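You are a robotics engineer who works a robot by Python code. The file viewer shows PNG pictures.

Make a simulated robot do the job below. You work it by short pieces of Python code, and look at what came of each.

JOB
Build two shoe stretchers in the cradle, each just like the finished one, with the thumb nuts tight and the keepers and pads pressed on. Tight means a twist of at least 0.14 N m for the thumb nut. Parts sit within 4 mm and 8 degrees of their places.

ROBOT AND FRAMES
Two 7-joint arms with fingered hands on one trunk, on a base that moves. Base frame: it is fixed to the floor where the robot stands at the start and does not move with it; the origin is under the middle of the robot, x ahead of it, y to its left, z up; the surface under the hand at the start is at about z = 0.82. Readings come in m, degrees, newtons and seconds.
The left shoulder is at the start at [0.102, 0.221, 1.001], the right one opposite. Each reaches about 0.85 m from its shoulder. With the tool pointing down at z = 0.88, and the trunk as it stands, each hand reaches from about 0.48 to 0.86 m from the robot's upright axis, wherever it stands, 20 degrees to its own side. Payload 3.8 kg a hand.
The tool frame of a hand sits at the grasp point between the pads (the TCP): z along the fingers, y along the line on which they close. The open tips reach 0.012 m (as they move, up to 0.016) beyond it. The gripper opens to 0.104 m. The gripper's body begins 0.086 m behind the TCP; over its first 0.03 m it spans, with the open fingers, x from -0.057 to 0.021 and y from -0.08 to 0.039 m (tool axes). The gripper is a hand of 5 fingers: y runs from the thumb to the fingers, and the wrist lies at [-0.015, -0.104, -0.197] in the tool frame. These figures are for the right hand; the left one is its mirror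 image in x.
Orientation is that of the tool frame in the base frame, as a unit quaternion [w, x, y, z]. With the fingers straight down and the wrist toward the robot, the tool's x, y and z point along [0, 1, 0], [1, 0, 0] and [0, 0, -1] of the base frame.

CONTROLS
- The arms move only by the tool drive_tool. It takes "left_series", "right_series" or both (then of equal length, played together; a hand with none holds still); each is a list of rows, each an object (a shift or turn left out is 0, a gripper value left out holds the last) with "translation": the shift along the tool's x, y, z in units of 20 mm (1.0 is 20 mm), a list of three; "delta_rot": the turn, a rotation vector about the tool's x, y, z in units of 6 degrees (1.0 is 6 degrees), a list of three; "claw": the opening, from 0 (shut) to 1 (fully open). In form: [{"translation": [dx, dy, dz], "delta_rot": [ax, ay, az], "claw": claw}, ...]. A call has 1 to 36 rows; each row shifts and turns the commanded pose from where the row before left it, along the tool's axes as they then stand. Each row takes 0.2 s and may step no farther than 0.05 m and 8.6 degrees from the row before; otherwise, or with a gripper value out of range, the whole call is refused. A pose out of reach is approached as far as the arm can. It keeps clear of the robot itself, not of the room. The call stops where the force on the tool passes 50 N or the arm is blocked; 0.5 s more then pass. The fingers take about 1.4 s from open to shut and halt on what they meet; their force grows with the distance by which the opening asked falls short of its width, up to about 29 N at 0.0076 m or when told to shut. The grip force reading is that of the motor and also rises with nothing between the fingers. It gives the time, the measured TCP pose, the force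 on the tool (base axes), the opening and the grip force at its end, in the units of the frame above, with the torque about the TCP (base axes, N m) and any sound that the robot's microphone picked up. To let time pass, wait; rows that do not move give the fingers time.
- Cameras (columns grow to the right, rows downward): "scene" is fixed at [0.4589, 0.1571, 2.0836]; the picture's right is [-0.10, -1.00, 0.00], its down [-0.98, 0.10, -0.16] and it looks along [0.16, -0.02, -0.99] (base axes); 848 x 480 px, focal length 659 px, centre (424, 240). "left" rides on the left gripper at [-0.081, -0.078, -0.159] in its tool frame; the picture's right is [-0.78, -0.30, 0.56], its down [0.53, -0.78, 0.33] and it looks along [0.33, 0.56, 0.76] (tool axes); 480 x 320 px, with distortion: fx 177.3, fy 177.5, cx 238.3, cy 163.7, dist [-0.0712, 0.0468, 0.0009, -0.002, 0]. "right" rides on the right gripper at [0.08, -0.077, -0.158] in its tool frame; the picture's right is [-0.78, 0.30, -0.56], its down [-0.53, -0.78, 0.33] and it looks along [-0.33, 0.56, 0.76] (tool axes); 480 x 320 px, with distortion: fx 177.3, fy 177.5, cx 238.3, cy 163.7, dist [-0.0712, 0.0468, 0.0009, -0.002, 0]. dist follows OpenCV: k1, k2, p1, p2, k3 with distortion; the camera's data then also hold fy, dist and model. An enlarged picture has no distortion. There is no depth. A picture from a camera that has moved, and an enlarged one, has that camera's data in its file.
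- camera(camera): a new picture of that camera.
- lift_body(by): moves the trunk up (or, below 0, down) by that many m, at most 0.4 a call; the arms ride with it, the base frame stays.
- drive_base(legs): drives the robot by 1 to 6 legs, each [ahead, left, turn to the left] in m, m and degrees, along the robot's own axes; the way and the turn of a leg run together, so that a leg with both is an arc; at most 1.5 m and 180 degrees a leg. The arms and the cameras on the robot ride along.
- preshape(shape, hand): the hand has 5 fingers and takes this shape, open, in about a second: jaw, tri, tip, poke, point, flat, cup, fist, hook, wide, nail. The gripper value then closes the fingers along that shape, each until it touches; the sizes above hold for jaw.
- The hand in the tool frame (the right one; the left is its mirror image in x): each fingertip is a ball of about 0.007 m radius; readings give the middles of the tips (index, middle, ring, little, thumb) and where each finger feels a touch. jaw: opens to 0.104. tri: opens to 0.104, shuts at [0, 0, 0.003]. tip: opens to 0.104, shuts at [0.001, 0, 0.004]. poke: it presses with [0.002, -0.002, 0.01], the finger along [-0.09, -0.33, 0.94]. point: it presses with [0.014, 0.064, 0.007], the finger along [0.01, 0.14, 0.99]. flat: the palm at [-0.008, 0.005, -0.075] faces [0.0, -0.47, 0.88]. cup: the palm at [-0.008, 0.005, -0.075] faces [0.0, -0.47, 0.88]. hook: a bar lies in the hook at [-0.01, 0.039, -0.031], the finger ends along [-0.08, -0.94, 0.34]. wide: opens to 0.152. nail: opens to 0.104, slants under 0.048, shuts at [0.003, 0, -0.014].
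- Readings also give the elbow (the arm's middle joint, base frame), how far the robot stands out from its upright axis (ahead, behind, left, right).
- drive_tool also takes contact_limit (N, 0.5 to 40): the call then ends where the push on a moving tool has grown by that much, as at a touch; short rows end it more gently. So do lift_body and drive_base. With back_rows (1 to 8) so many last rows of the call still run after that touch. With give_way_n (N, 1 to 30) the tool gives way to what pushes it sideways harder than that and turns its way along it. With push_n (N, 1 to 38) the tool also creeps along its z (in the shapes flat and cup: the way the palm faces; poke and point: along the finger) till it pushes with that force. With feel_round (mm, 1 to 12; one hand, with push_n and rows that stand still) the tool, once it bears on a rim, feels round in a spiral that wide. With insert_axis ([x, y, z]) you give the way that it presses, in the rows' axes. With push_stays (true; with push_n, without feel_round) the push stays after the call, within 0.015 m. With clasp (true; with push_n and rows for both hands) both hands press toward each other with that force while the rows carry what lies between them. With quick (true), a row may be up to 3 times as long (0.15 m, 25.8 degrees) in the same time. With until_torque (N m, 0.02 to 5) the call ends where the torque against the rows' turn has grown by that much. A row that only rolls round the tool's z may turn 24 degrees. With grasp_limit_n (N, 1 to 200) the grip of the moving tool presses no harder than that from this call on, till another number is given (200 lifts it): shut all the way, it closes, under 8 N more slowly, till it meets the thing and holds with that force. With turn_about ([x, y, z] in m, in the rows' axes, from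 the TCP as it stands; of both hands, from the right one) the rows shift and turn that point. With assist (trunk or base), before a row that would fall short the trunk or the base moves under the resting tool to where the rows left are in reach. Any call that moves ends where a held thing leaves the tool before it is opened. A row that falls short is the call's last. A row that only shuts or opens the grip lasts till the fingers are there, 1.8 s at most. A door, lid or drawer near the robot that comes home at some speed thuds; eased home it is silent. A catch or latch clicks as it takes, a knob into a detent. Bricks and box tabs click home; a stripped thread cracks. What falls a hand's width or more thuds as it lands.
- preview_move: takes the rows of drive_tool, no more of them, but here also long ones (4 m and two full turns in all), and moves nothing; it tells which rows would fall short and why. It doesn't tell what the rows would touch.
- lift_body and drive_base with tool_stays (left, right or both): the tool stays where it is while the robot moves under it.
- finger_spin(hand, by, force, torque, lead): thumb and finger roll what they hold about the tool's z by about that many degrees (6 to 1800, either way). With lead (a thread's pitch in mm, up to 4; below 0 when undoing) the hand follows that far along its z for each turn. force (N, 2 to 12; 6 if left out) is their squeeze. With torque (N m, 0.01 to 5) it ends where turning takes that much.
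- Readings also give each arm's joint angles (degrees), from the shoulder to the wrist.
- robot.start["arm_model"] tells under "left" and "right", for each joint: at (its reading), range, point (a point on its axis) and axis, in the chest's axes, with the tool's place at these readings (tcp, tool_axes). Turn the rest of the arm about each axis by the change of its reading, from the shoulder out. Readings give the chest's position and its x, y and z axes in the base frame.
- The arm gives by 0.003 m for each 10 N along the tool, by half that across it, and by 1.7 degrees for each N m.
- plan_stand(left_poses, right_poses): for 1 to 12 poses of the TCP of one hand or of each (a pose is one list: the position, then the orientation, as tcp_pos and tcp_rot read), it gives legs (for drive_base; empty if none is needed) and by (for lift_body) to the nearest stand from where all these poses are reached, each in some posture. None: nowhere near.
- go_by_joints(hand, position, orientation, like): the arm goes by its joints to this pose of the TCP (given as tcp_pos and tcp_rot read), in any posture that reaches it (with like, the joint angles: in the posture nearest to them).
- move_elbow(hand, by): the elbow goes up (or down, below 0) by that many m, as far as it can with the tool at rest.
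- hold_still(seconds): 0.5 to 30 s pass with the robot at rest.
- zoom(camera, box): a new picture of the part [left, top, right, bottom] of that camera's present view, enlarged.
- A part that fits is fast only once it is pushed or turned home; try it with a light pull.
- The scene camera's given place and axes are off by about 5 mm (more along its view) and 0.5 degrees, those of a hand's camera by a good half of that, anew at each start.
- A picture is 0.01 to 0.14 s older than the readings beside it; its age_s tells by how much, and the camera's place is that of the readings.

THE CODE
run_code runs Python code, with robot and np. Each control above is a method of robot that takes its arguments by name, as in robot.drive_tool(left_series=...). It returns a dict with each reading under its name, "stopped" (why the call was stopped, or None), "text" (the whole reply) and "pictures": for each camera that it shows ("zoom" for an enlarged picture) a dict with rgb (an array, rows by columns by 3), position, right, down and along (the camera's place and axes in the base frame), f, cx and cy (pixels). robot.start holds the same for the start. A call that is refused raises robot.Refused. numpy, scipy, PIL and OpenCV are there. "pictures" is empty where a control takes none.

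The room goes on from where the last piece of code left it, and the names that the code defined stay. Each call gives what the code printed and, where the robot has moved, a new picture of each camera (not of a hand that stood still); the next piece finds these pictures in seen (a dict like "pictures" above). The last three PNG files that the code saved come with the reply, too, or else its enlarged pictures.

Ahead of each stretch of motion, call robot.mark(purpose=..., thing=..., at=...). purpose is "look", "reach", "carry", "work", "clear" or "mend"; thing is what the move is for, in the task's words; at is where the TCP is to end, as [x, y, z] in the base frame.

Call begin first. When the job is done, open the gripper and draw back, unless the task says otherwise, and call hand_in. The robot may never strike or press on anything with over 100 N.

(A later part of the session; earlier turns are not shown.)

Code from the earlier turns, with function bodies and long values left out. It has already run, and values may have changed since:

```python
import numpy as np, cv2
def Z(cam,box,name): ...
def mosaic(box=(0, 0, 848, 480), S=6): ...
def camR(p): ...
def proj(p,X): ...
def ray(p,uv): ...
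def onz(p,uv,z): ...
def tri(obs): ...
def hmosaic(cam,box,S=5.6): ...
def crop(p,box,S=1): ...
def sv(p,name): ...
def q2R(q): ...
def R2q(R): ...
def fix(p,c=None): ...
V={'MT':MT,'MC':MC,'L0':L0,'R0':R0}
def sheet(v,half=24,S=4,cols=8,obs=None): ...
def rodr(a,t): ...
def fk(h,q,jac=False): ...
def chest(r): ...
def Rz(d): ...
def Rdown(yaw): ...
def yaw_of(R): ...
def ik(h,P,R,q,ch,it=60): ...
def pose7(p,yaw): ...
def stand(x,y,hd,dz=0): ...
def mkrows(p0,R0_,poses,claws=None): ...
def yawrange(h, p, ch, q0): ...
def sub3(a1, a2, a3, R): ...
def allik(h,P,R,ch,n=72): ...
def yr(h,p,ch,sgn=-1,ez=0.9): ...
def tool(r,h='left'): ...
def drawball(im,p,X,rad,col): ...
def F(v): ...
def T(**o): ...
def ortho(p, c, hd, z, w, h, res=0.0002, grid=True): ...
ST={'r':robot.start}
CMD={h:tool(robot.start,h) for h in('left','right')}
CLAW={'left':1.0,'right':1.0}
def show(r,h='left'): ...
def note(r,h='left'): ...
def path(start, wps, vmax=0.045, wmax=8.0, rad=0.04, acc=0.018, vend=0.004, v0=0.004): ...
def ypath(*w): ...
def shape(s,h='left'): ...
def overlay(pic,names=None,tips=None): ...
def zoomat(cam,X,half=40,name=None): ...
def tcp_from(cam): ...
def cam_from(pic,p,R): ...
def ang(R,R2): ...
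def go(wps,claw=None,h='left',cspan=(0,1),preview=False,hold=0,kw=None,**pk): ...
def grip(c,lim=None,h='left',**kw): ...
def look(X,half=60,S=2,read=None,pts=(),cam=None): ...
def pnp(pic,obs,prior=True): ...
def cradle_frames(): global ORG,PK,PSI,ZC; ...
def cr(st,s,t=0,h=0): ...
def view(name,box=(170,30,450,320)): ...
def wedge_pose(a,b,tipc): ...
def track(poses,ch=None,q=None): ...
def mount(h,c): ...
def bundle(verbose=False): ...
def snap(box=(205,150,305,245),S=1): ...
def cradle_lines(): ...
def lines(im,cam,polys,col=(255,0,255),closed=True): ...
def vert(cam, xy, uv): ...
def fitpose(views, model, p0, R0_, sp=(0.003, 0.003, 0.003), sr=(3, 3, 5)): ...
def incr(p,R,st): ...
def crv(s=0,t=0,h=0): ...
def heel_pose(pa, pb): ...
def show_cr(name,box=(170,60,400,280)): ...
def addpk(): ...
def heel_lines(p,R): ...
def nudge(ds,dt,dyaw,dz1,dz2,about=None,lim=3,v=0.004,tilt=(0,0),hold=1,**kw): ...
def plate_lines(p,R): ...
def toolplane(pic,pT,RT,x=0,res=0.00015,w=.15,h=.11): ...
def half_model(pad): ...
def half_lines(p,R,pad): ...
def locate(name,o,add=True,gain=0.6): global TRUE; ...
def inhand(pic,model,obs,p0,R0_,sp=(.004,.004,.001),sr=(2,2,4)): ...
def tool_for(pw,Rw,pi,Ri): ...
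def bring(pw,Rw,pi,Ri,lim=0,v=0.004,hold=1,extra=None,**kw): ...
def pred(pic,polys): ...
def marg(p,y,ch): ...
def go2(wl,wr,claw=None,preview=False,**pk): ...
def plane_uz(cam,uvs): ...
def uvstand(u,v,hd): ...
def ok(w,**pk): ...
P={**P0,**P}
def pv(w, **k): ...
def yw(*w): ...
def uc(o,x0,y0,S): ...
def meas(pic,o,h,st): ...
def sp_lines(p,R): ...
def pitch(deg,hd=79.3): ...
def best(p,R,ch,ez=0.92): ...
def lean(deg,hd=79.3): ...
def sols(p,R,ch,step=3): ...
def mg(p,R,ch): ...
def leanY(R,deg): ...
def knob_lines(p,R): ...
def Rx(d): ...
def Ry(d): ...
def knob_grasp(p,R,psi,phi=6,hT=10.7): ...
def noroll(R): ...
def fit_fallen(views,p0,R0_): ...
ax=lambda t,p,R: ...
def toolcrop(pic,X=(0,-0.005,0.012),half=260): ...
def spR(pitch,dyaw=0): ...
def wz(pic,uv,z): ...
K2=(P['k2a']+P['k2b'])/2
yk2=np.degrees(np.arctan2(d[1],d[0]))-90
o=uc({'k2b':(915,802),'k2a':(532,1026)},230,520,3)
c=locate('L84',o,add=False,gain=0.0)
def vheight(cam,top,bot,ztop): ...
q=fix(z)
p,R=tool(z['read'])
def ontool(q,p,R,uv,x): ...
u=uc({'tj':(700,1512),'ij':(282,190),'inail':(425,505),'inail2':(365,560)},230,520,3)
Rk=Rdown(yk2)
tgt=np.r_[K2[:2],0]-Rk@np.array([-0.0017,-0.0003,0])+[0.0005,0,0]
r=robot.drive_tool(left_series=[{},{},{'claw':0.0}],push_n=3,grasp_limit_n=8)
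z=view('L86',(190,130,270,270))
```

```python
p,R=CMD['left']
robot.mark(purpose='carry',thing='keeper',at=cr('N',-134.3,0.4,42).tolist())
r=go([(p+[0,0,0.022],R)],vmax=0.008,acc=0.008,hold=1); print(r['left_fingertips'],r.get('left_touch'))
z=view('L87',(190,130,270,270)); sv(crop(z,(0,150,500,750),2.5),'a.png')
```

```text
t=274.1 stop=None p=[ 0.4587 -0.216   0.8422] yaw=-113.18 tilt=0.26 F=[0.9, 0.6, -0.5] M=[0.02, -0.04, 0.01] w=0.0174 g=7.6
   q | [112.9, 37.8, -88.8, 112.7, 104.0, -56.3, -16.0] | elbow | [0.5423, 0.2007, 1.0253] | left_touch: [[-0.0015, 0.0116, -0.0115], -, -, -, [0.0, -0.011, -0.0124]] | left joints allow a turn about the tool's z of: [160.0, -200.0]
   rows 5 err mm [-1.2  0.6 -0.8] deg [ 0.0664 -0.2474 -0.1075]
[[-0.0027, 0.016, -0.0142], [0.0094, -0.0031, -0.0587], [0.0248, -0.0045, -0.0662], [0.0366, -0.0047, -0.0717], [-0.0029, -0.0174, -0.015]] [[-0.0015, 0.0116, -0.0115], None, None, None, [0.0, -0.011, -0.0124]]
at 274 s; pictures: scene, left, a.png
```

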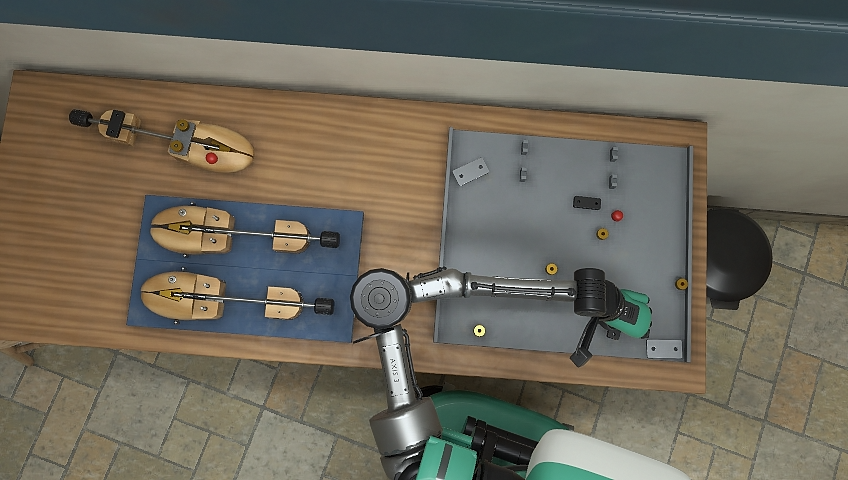

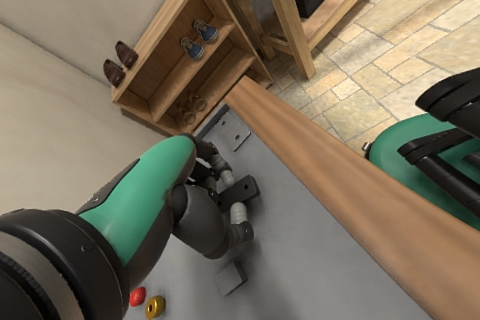

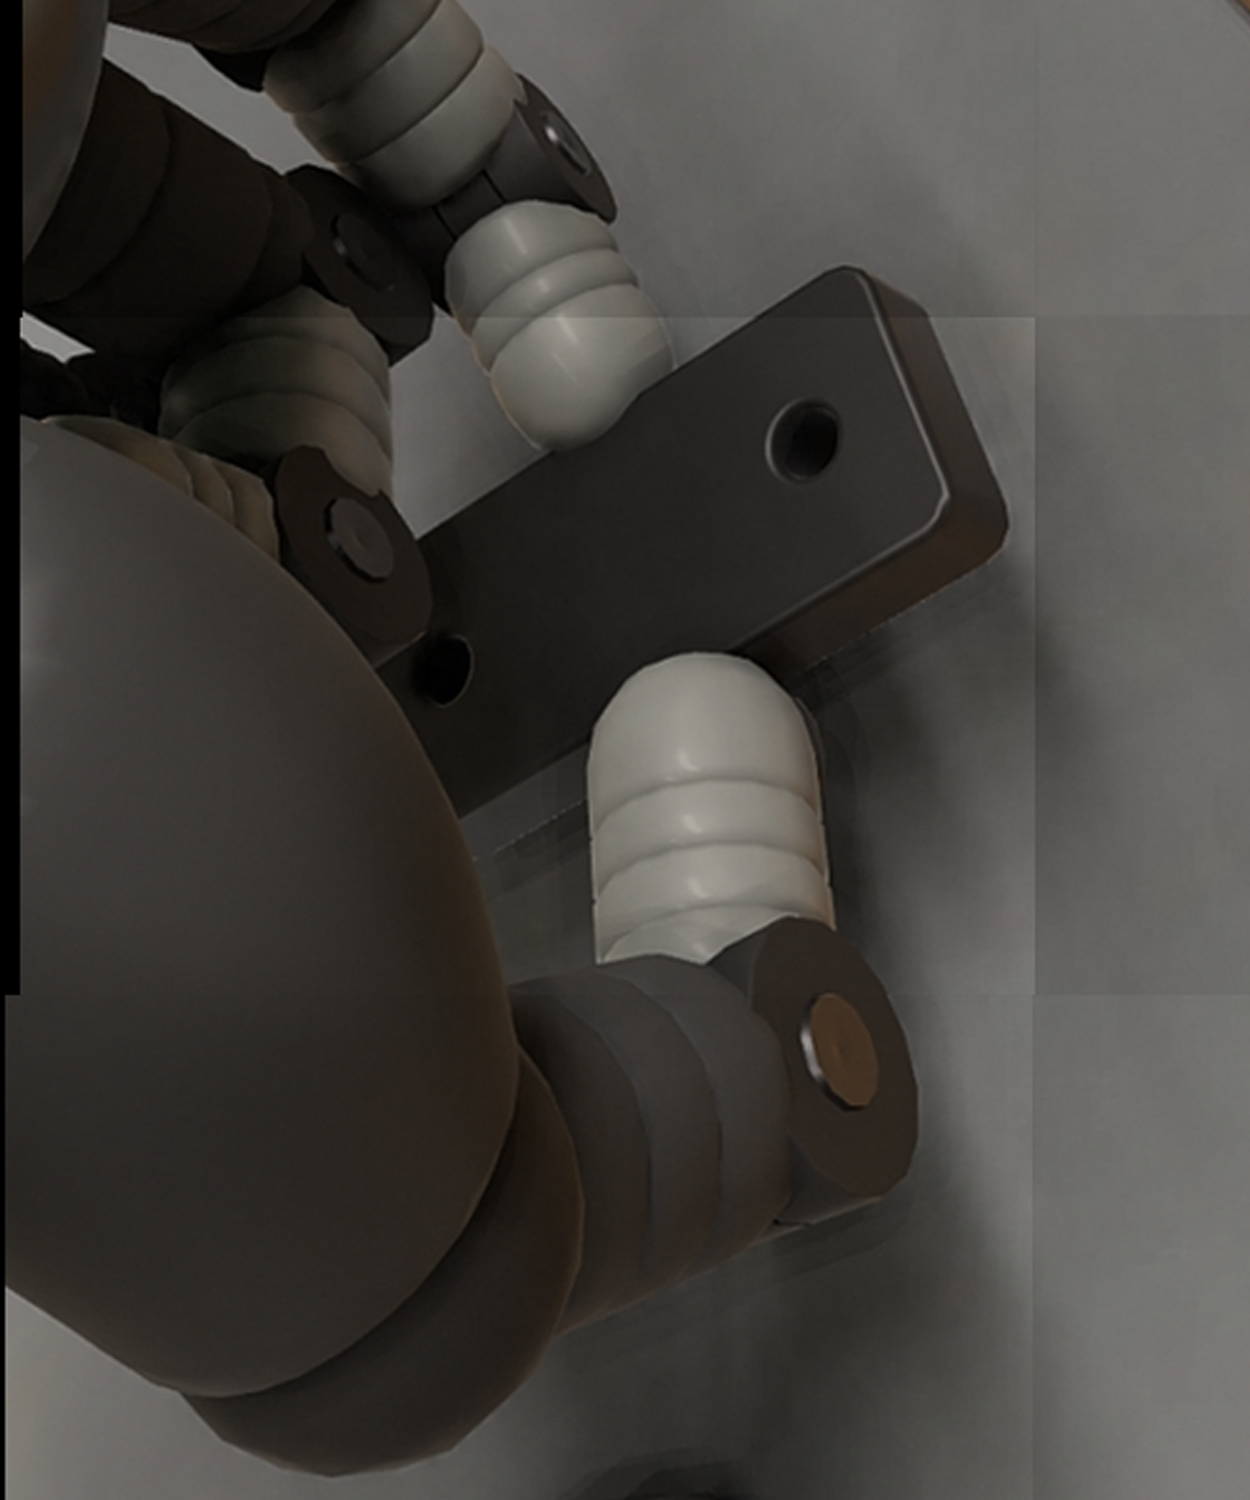

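```python
def inhand(pic,uv,zt):
    q=fix(pic); p,R=tool(pic['read'])
    d=camR(q).T@np.array([(uv[0]-q['cx'])/q['f'],(uv[1]-q['cy'])/q['f'],1]); o_=R.T@(q['position']-p); d=R.T@d; return o_+d*(zt-o_[2])/d[2]
u=uc({'n':(803,441),'f':(443,669)},0,150,2.5)
for zt in (-.0145,-.0155,-.0165):
    a=inhand(V['L87'],u['n'],zt); b=inhand(V['L87'],u['f'],zt); print(zt,a*1000,b*1000,np.linalg.norm(a-b)*1000)
a=inhand(V['L87'],u['n'],-.0155); b=inhand(V['L87'],u['f'],-.0155)
def barpose(a,b,down):  # frame of a two-hole bar: y from b to a, z up; origin at the top face's middle
    y=(a-b)/np.linalg.norm(a-b); z_=-np.array(down,float); z_-=y*(z_@y); z_/=np.linalg.norm(z_); return (a+b)/2,np.c_[np.cross(y,z_),y,z_]
pik,Rik=barpose(a,b,[0,0,1]); print(pik,Rik)
pN=(P['pinNl']+P['pinNr'])/2; _,RN=barpose(P['pinNl']*[1,1,0],P['pinNr']*[1,1,0],[0,0,-1]); print(incr(pN,RN,'N'))
tp,tR=tool_for(pN+[0,0,0.016],RN,pik,Rik); print(tp,yaw_of(tR))
p,R=CMD['left']
W=[(p+[0.005,0.03,0.04],R),(tp+crv(-90,0,12),tR),(tp+[0,0,0.012],tR),(tp,tR)]
W=[(p+[0.005,0.03,0.045],R),(tp+crv(-30,0,16),tR),(tp,tR)]
if ok(W,vmax=0.04,acc=0.012):
    r=go(W,vmax=0.04,acc=0.012,hold=2); print(r.get('left_touch'))
    z=view('L88',(170,100,380,290)); sv(overlay(z),'a.png')
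```

```text
-0.0145 [-15.8673   1.0054 -14.5   ] [ 18.3306   0.7586 -14.5   ] 34.19878161096539
-0.0155 [-16.3175   0.4673 -15.5   ] [ 17.643    0.2222 -15.5   ] 33.96134892325863
-0.0165 [-16.7677  -0.0707 -16.5   ] [ 16.9553  -0.3142 -16.5   ] 33.72391623555183
[ 0.0007  0.0003 -0.0155] [[-0.0072 -1.      0.    ]
 [-1.      0.0072 -0.    ]
 [ 0.      0.     -1.    ]]
(array([-134.23,    0.41,   38.76]), array([ 0.  ,  0.  , -0.49]))
[0.5662 0.3944 0.8788] -101.56011318727757
19 rows: every row is in reach
t=278.4 stop=None p=[0.5675 0.394  0.8767] yaw=-101.71 tilt=0.36 F=[-0.3, 0.4, -0.3] M=[0.0, 0.0, 0.0] w=0.0174 g=8.3
   q | [112.4, 114.7, -80.3, 88.8, 126.2, -107.9, -92.6] | elbow | [0.2855, 0.4577, 1.0017] | left_mean force: [-0.11, 0.27, 0.18] | left_touch: [[-0.0012, 0.0111, -0.0111], -, -, -, [-0.0004, -0.0112, -0.0126]] | right_mean force: [0.25, 0.19, -0.25] | left joints allow a turn about the tool's z of: [80.0, -290.0]
   rows 21 err mm [ 1.2774 -0.3578 -2.094 ] deg [ 0.0794 -0.3535 -0.1461]
[[-0.0012, 0.0111, -0.0111], None, None, None, [-0.0004, -0.0112, -0.0126]]
at 278 s; pictures: scene, left, a.png
```

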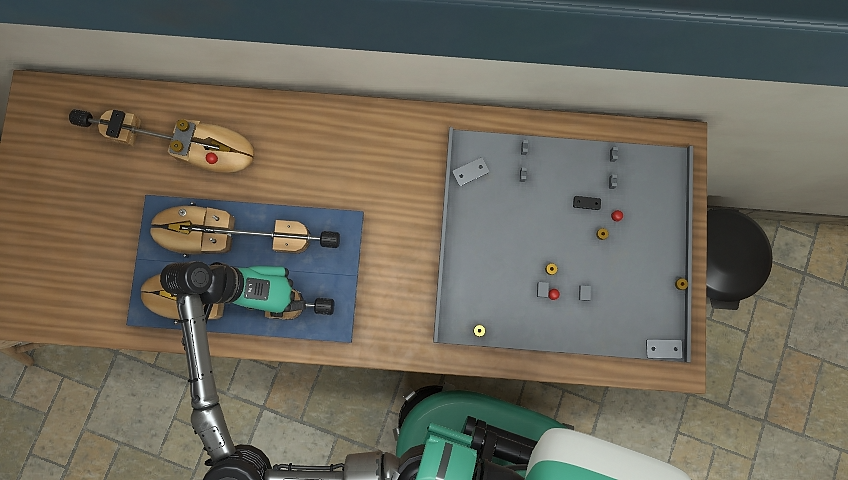

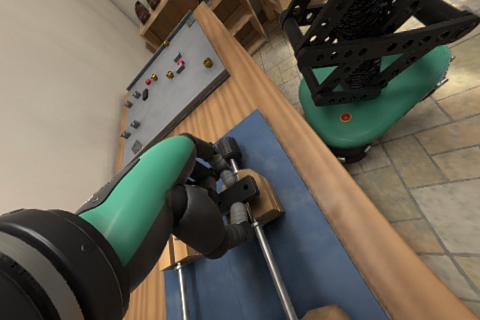

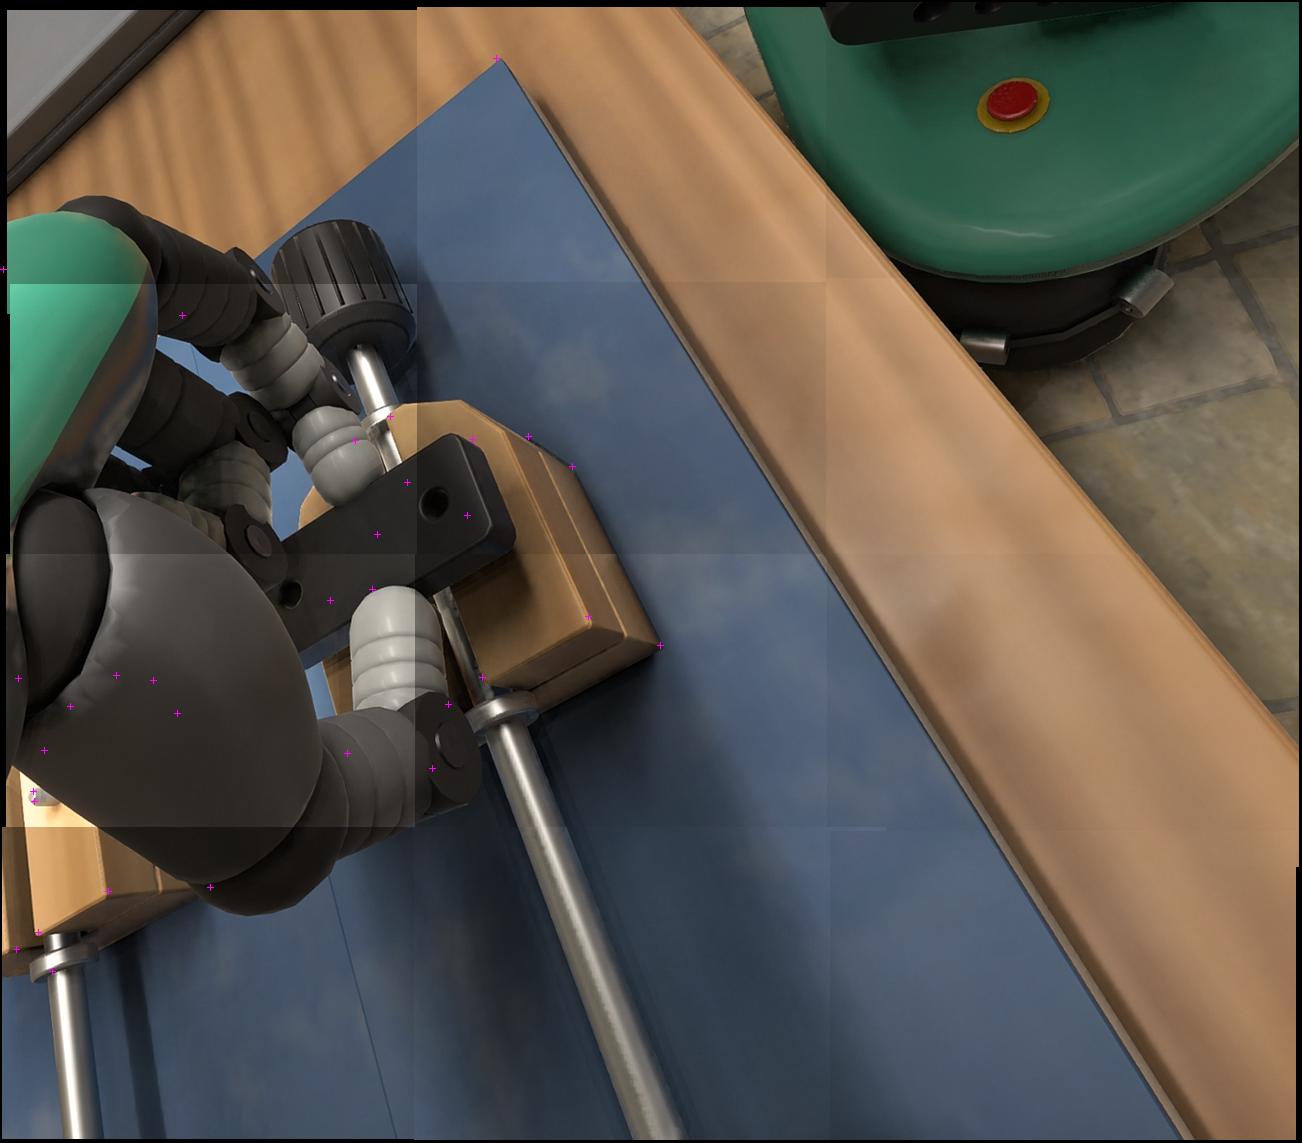

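```python
z=V['L88']; sv(crop(z,(250,380,700,780),3.5),'a.png')
sv(np.hstack([crop(z,(0,740,220,1000),3.5)['rgb'],crop(z,(400,0,620,260),3.5)['rgb']]),'b.png')
V['S88']=zoomat('scene',cr('N',-134,0,40),half=70); sv(overlay(crop(V['S88'],(0,0,848,480),2),['pinNl','pinNr','hN_fl','Nh7']),'c.png')
```

```text
at 278 s; pictures: a.png, b.png, c.png
```

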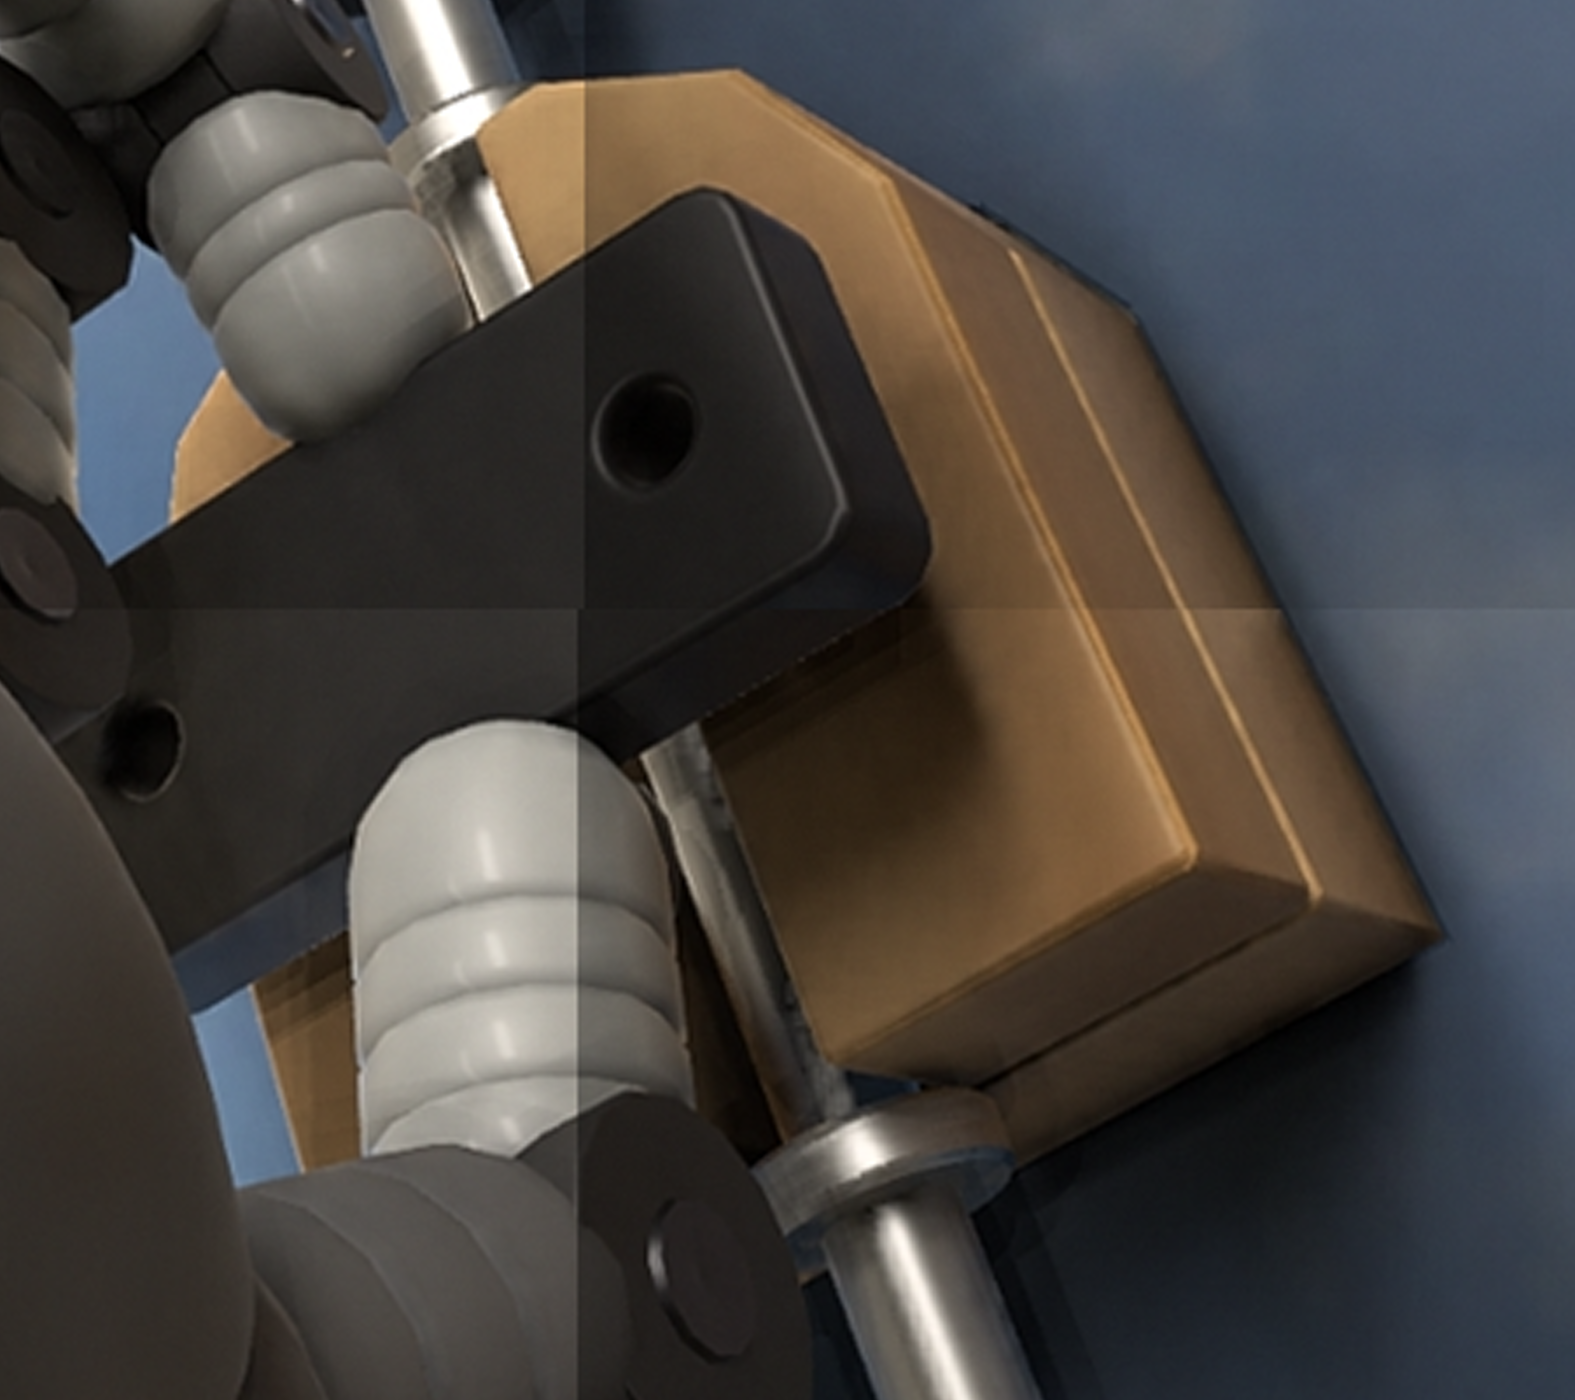

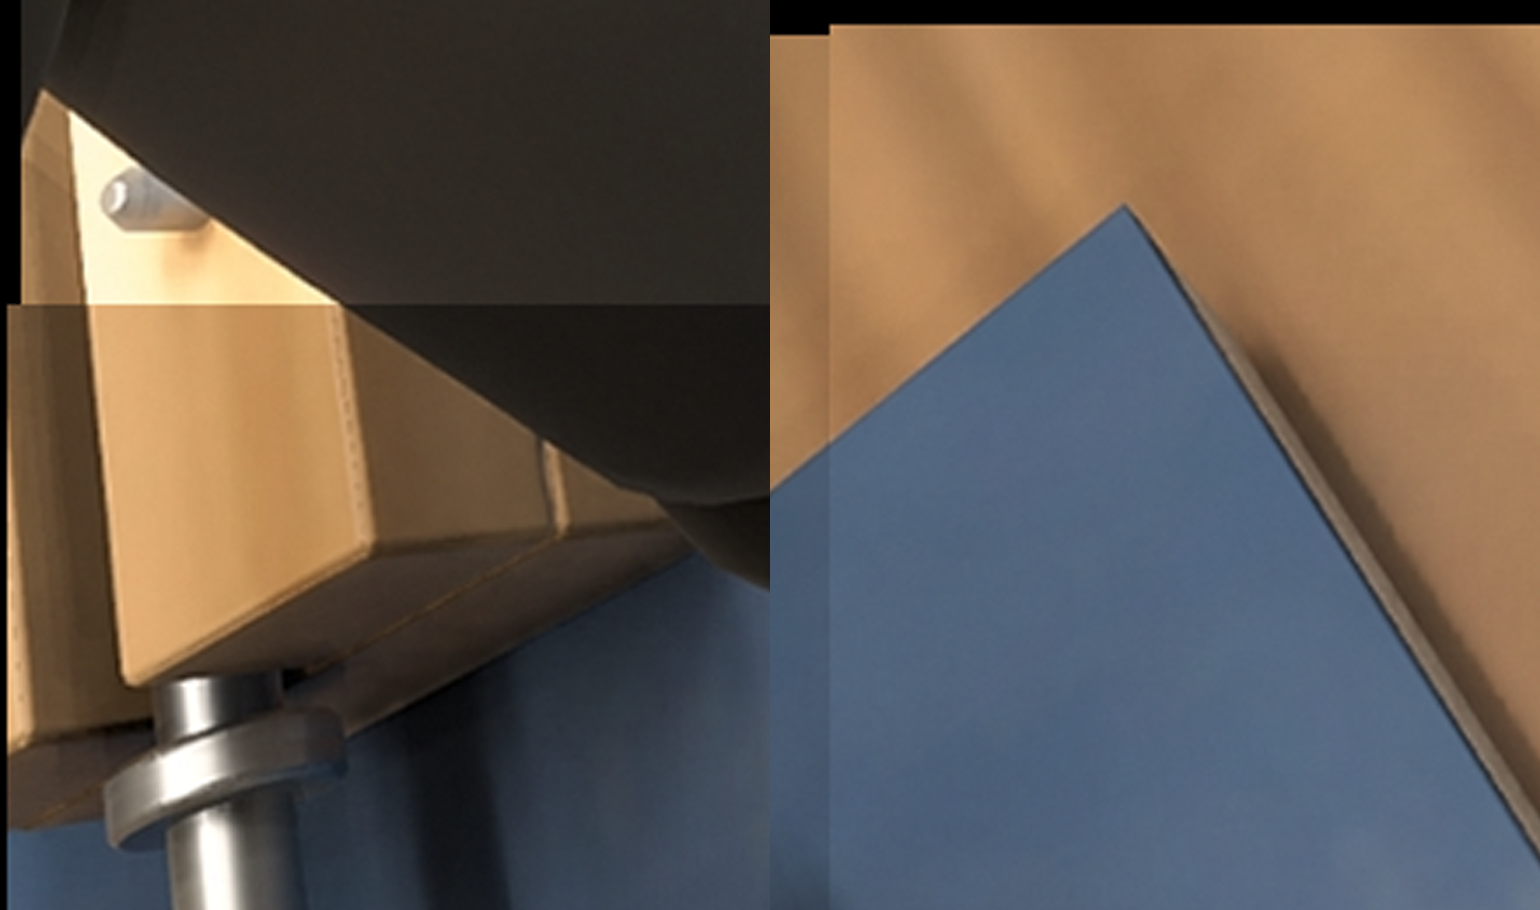

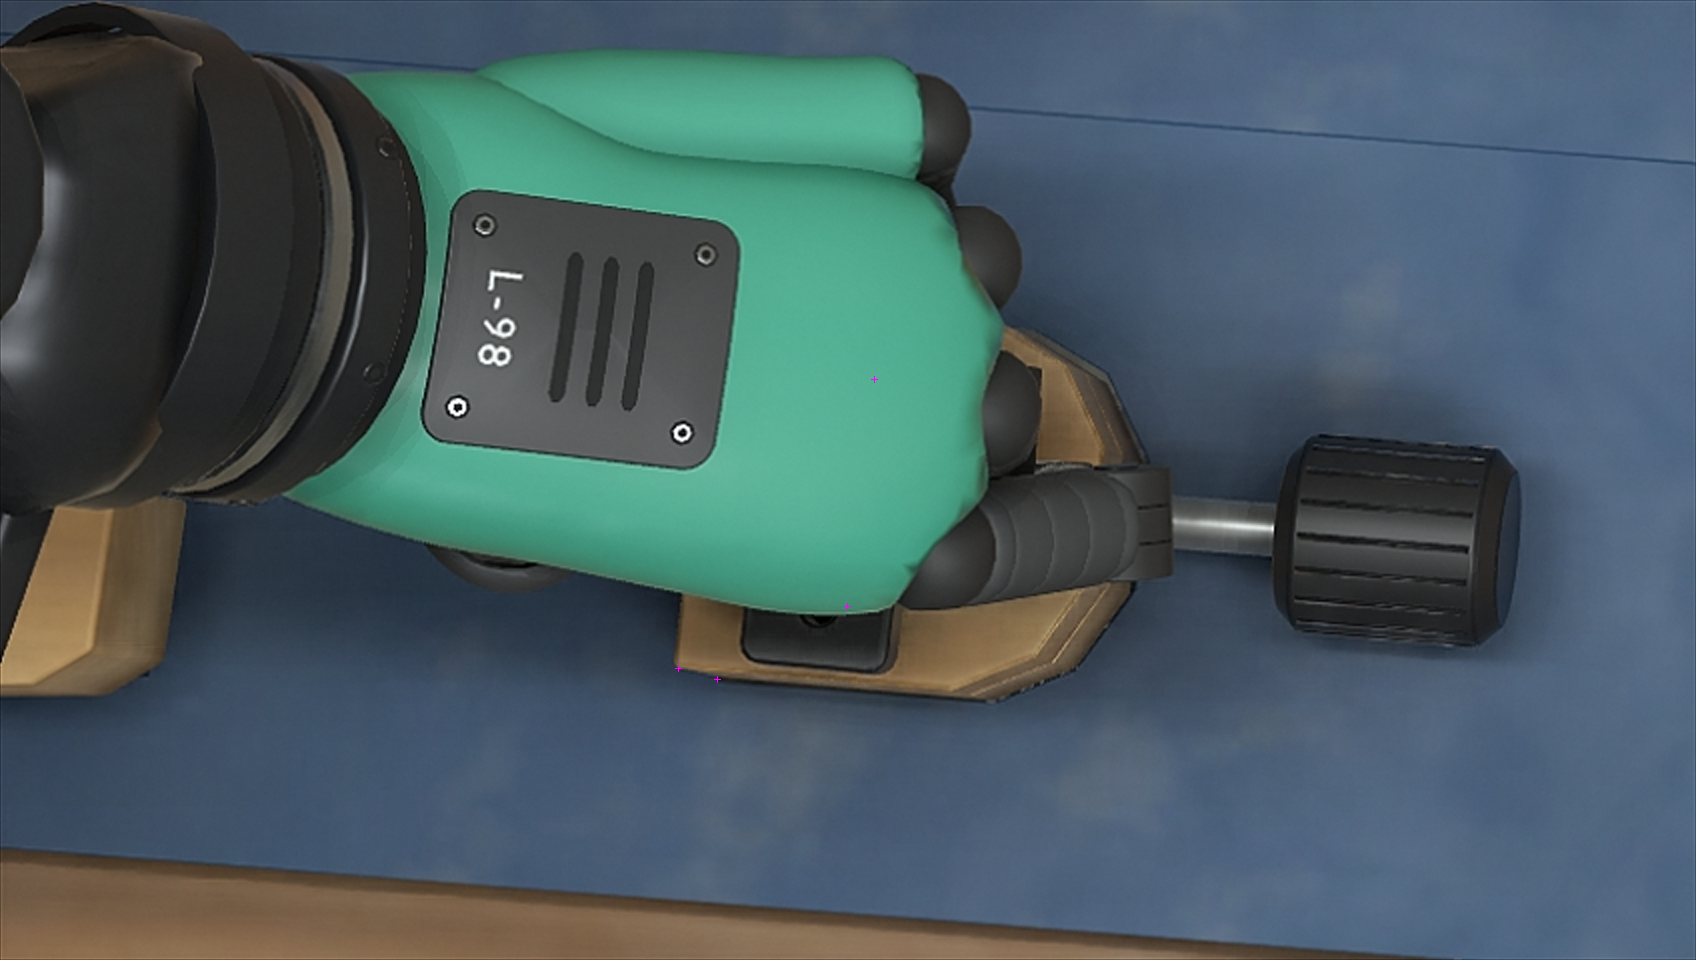

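```python
o=uc({'hN_fl':(1193,862),'hN_gfl':(828,1064),'Nh7':(1450,940),'Nh6':(1135,312),'Nh5':(980,203)},250,380,3.5)
o.update(uc({'pinFl':(116,197),'hF_fl':(372,550),'hF_gfl':(126,686)},0,740,3.5)); o.update(uc({'cNR':(1125-770,204)},400,0,3.5))
c=locate('L88',o,add=False,gain=0.0)
KM={'n':(0,17,0),'f':(0,-17,0),'e':(0,25.9,0)}
oo=uc({'n':(646,431),'f':(146,750)},250,380,3.5)
S2=fix(crop(V['S88'],(0,0,848,480),2))
pw0=TRUE[0]+TRUE[1]@pik; Rw0=TRUE[1]@Rik; print(incr(pw0,Rw0,'N'))
pw,Rw=fitpose([(c,oo)],KM,pw0,Rw0,sp=(.002,.002,.0003),sr=(.5,.5,2)); print(incr(pw,Rw,'N'))
pw,Rw=fitpose([(c,oo),(S2,{'n':(819,607),'e':(815,668)})],KM,pw0,Rw0,sp=(.002,.002,.001),sr=(.5,.5,2)); print(incr(pw,Rw,'N'))
print(incr(pN,RN,'N'))
```

```text
pnp res [0.9, -3.7, -2.4, -1.0, -0.4, 2.2, 0.4, 0.6, 1.3, 1.1, -1.2, -0.7, 1.4, -0.4, 0.5, 1.6, -2.0, -0.2] d [-0.2116 -0.7634  1.4666] [-0.0662 -0.0411 -0.1207]
  vision tcp [0.567  0.3948 0.8767] yaw -101.58 minus cmd [ 0.7966  0.4095 -2.1161] [ 0.0793 -0.3164 -0.0157] minus reading [-0.4807  0.7673 -0.022 ]
(array([-133.72,   -0.22,   52.65]), array([-0.3 , -0.14, -0.51]))
fit res [0.6, -0.2, -0.9, 0.2]
  shift [-1.5224  0.4473 -0.0964] turn [ 0.0572  0.3126 -0.0236] sd [0.2  0.25 0.3 ] [0.5 0.5 0.5]
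(array([-133.56,    1.36,   52.55]), array([ 0.02, -0.13, -0.53]))
fit res [0.5, 0.2, -1.1, 0.6, 2.3, 0.6, -0.9, -0.1]
  shift [-1.526   0.5781  0.0451] turn [ 0.0662  0.3718 -0.083 ] sd [0.09 0.16 0.28] [0.5  0.48 0.4 ]
(array([-133.43,    1.39,   52.7 ]), array([ 0.08, -0.13, -0.59]))
(array([-134.23,    0.41,   38.76]), array([ 0.  ,  0.  , -0.49]))
at 278 s; pictures: none, as the robot has not moved
```

```python
pc,Rc=CMD['left']
# part pose relative to the command; the 2 mm sag in z is lag and is not carried over
pik2=Rc.T@(pw+[0,0,0.0015]-pc); Rik2=Rc.T@Rw
W=[tool_for(pN+[0,0,0.012],RN,pik2,Rik2),tool_for(pN+[0,0,0.001],RN,pik2,Rik2)]
robot.mark(purpose='carry',thing='keeper',at=W[-1][0].tolist())
r=go(W,kw={'contact_limit':3},vmax=0.002,wmax=1.0,rad=0.001,hold=2,vend=0.002,v0=0.002)
p,R=tool(r); print(incr(p+R@pik2-[0,0,0.0015],R@Rik2,'N'))
z=view('L89',(190,130,330,270)); V['S89']=zoomat('scene',cr('N',-134,0,40),half=70)
sv(crop(z,(0,150,620,750),2.5),'a.png'); sv(crop(V['S89'],(250,150,650,400),4),'b.png')
```

```text
t=280.8 stop=stopped in row 9 (left hand): the force on the tool changed by as much as was asked; the commanded pose now lies on the row's line, as far along as the tool got p=[0.5683 0.392  0.866 ] yaw=-101.71 tilt=0.51 F=[-0.9, -0.9, 1.0] M=[-0.03, 0.01, -0.03] w=0.0175 g=8.0
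   q | [112.3, 114.9, -82.6, 88.9, 126.3, -106.1, -93.9] | elbow | [0.281, 0.4564, 1.0031] | left_touch: [[-0.0016, 0.0107, -0.0101], -, -, -, [-0.0011, -0.0114, -0.0117]] | left joints allow a turn about the tool's z of: [80.0, -290.0] | stopped in row 9 (left hand): the force on the tool changed by as much as was asked; the commanded pose now lies on the row's line, as far along as the tool got
   rows 10 err mm [ 1.2469 -1.3543  1.6358] deg [-0.3335 -0.1271 -0.2452]
(array([-135.25,   -1.02,   39.9 ]), array([-0.19,  0.3 , -0.74]))
at 282 s; pictures: scene, left, a.png, b.png
```

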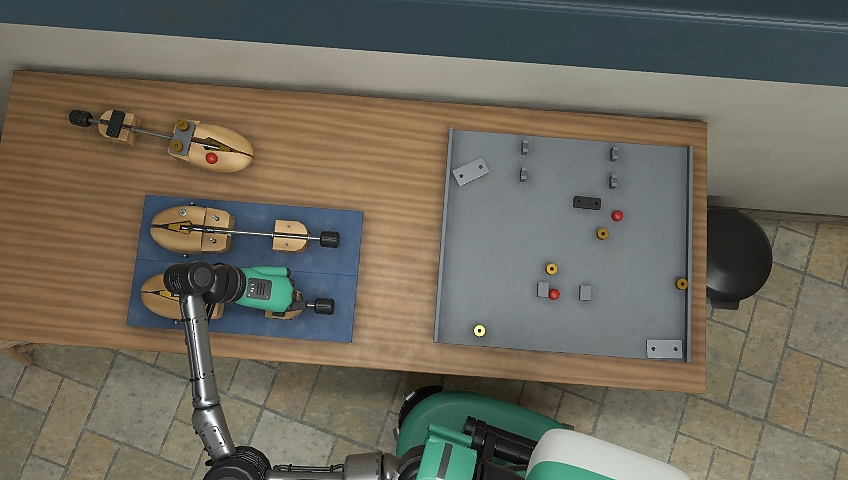

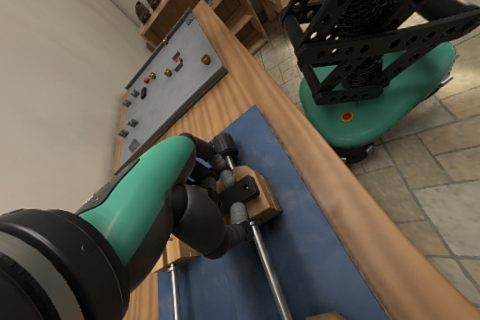

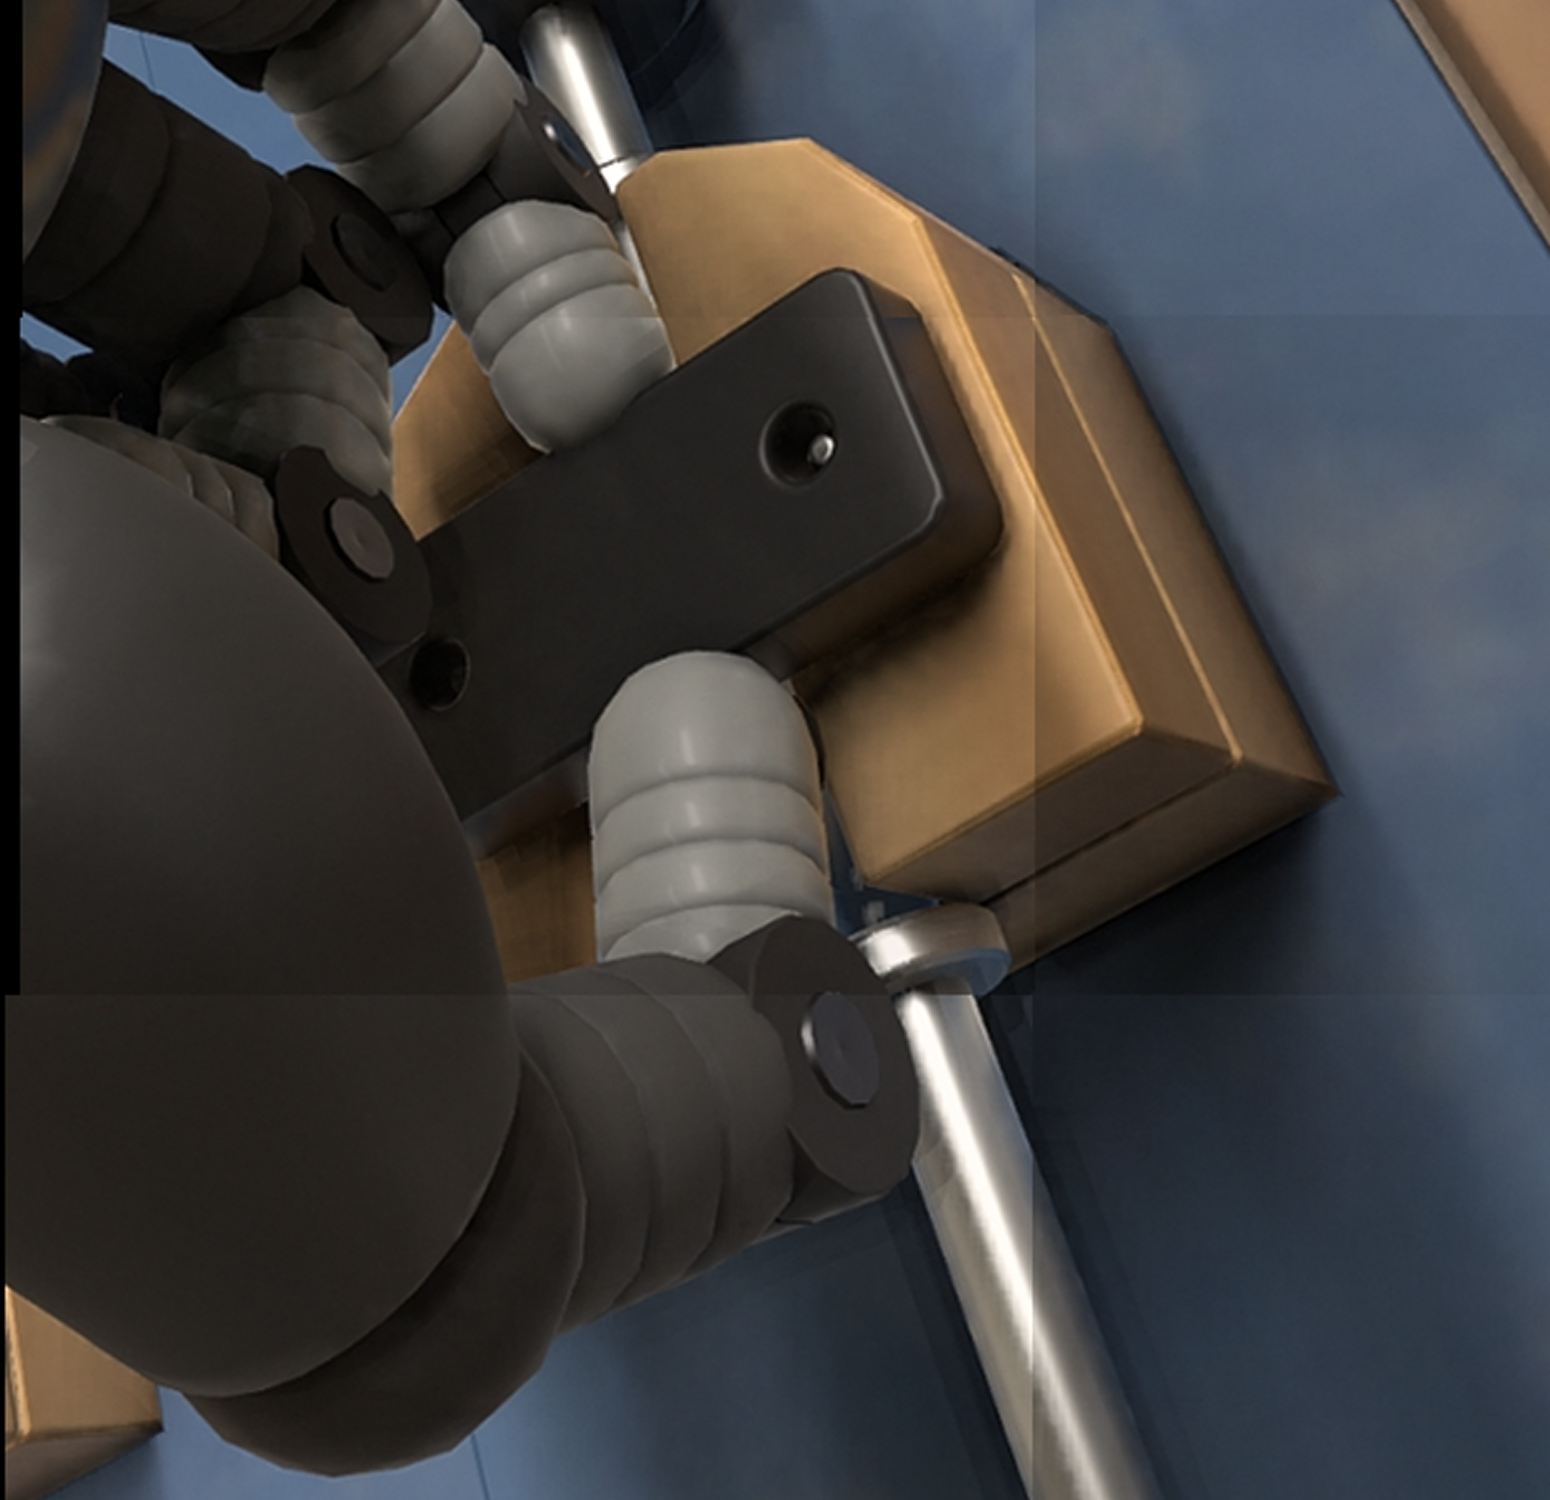

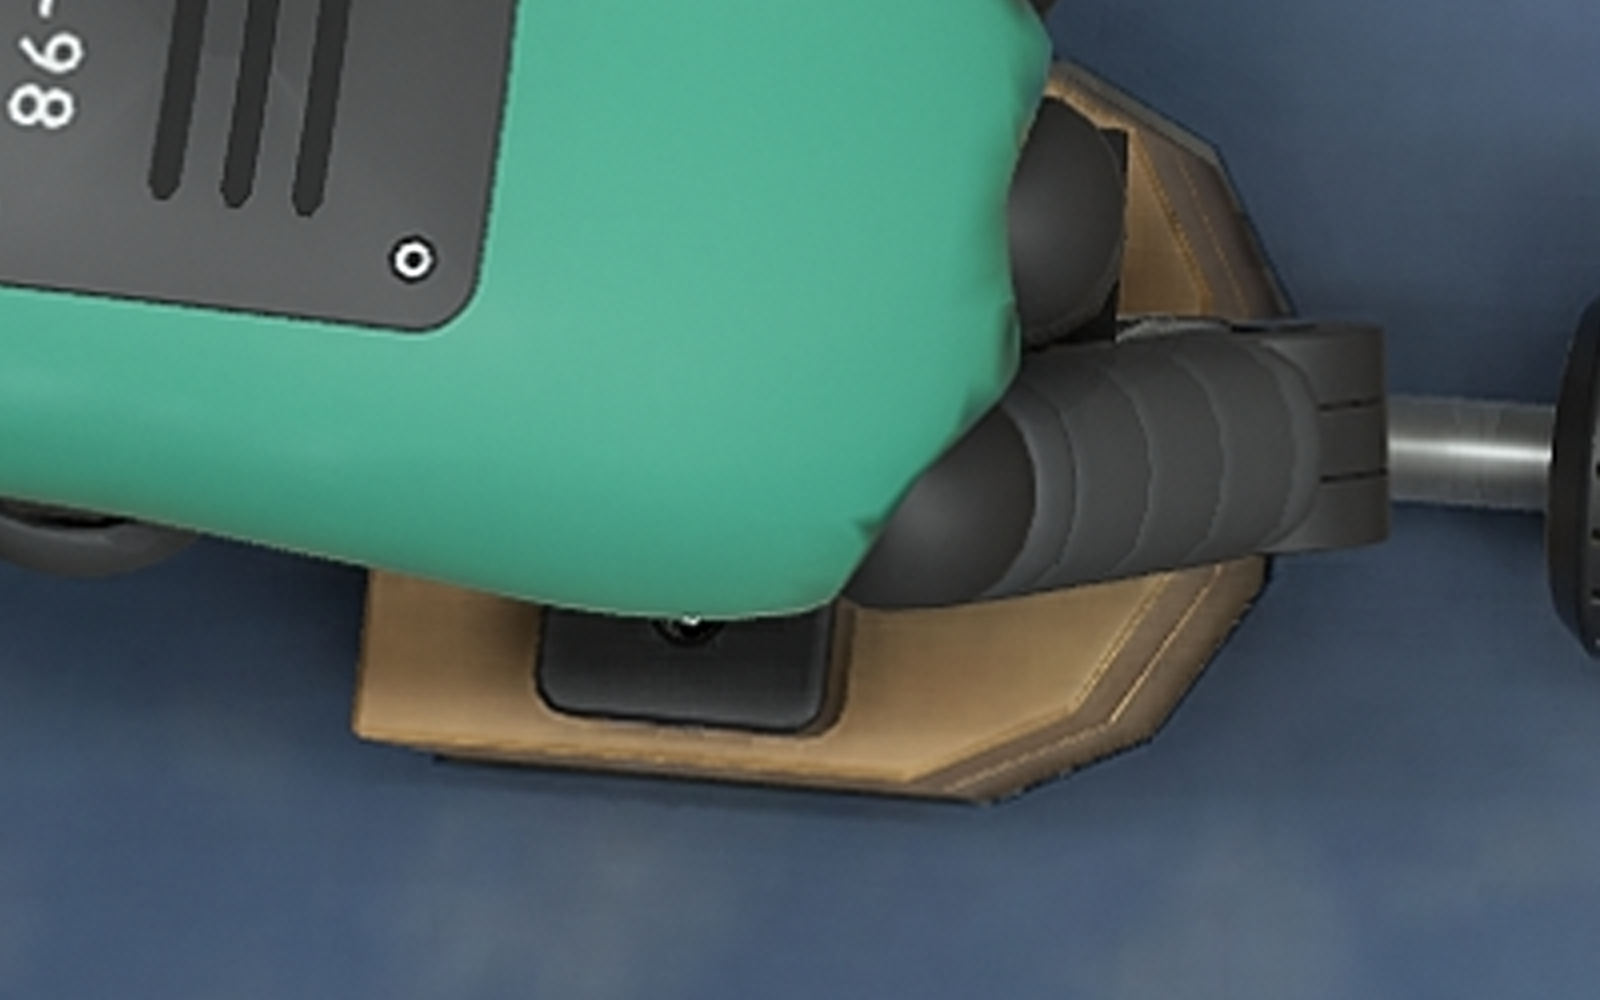

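```python
o=uc({'hN_fl':(1141,727),'hN_gfl':(868,881),'Nh7':(1342,796),'Nh6':(1111,328),'Nh5':(998,245),'pinNl':(821,451),'Fh7':(165,1431),'hF_fl':(28,1435)},0,150,2.5)
c=locate('L89',o,add=False,gain=0.0)
oo=uc({'n':(799,443),'f':(438,675)},0,150,2.5)
pw0=TRUE[0]+TRUE[1]@pik; Rw0=TRUE[1]@Rik; print(incr(pw0,Rw0,'N'))
pw,Rw=fitpose([(c,oo)],KM,pN+[0,0,.003],RN,sp=(.0001,.0001,.003),sr=(2,2,.1)); print(incr(pw,Rw,'N'))
u=uc({'t':(943,498),'b':(1000,545),'t2':(858,275),'b2':(915,305)},0,150,2.5); print(vheight(c,u['t'],u['b'],pw[2]),vheight(c,u['t2'],u['b2'],pw[2]))
print(ST['r']['text'])
```

```text
pnp res [0.4, -3.1, -2.5, -0.6, -0.9, 0.7, 0.3, 0.2, 1.2, 2.3, 1.6, -0.2, 2.0, -1.1, -53.7, 2.4] d [ 0.4428 -0.0023 -0.9845] [-0.1783  0.0122  0.0734]
  vision tcp [0.568  0.394  0.8661] yaw -101.65 minus cmd [-0.3025  2.0023  0.1068] [-0.1622 -0.3936 -0.1855] minus reading [-0.3025  2.0023  0.1068]
(array([-134.19,   -1.27,   42.08]), array([-0.5 ,  0.22, -0.58]))
fit res [0.2, -0.6, 0.3, -1.5]
  shift [0.0931 0.0624 0.3427] turn [-0.0463 -0.2093  0.0067] sd [0.11 0.11 0.26] [1.97 0.77 0.1 ]
(array([-134.15,    0.33,   42.11]), array([-0.21,  0.01, -0.49]))
(np.float64(9.1), np.float64(8.0)) (np.float64(7.9), np.float64(0.5))
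clock: 280.8
left_tcp_pos: [0.5683, 0.392, 0.866]
left_tcp_rot: [0.004, 0.995, -0.102, 0.002]
left_force: [-0.9, -0.9, 1.0]
left_moment: [-0.03, 0.01, -0.03]
left_gripper_width: 0.0175
left_grasp_force: 8.0
left_shape: nail
left_fingertips: [[-0.0027, 0.016, -0.0142], [0.0094, -0.0031, -0.0587], [0.0248, -0.0045, -0.0662], [0.0366, -0.0047, -0.0717], [-0.0029, -0.0174, -0.015]]
left_touch: [[-0.0016, 0.0107, -0.0101], -, -, -, [-0.0011, -0.0114, -0.0117]]
left_joint angles: [112.3, 114.9, -82.6, 88.9, 126.3, -106.1, -93.9]
left_elbow: [0.281, 0.4564, 1.0031]
right_tcp_pos: [0.2381, -0.474, 1.1094]
right_tcp_rot: [-0.001, 0.888, 0.461, 0.001]
right_force: [-0.3, 0.2, 0.9]
right_moment: [0.02, -0.01, 0.02]
right_gripper_width: 0.1037
right_grasp_force: 0.1
right_shape: jaw
right_fingertips: [[0.0063, 0.0583, 0.0026], [-0.0116, 0.0586, 0.0045], [-0.0284, 0.0588, -0.0004], [-0.0434, 0.0569, -0.0194], [0.0006, -0.0595, 0.0018]]
right_joint angles: [163.7, 86.8, -81.7, 119.2, -80.6, 116.2, -138.5]
right_elbow: [-0.0365, -0.5077, 1.0447]
left joints allow a turn about the tool's z of: [80.0, -290.0]
trunk travel left (down, up): [-0.102, 0.354]
robot x, y, heading: [0.0674, 0.0037, -25.0]
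stands out: [0.433, 0.381, 0.727, 0.577]
chest position: [0.1238, -0.0189, 1.0166]
chest axes: [[0.8588, -0.4001, -0.32], [0.4224, 0.9064, 0.0002], [0.29, -0.1353, 0.9474]]
stopped in row 9 (left hand): the force on the tool changed by as much as was asked; the commanded pose now lies on the row's line, as far along as the tool got
at 282 s; pictures: none, as the robot has not moved
```

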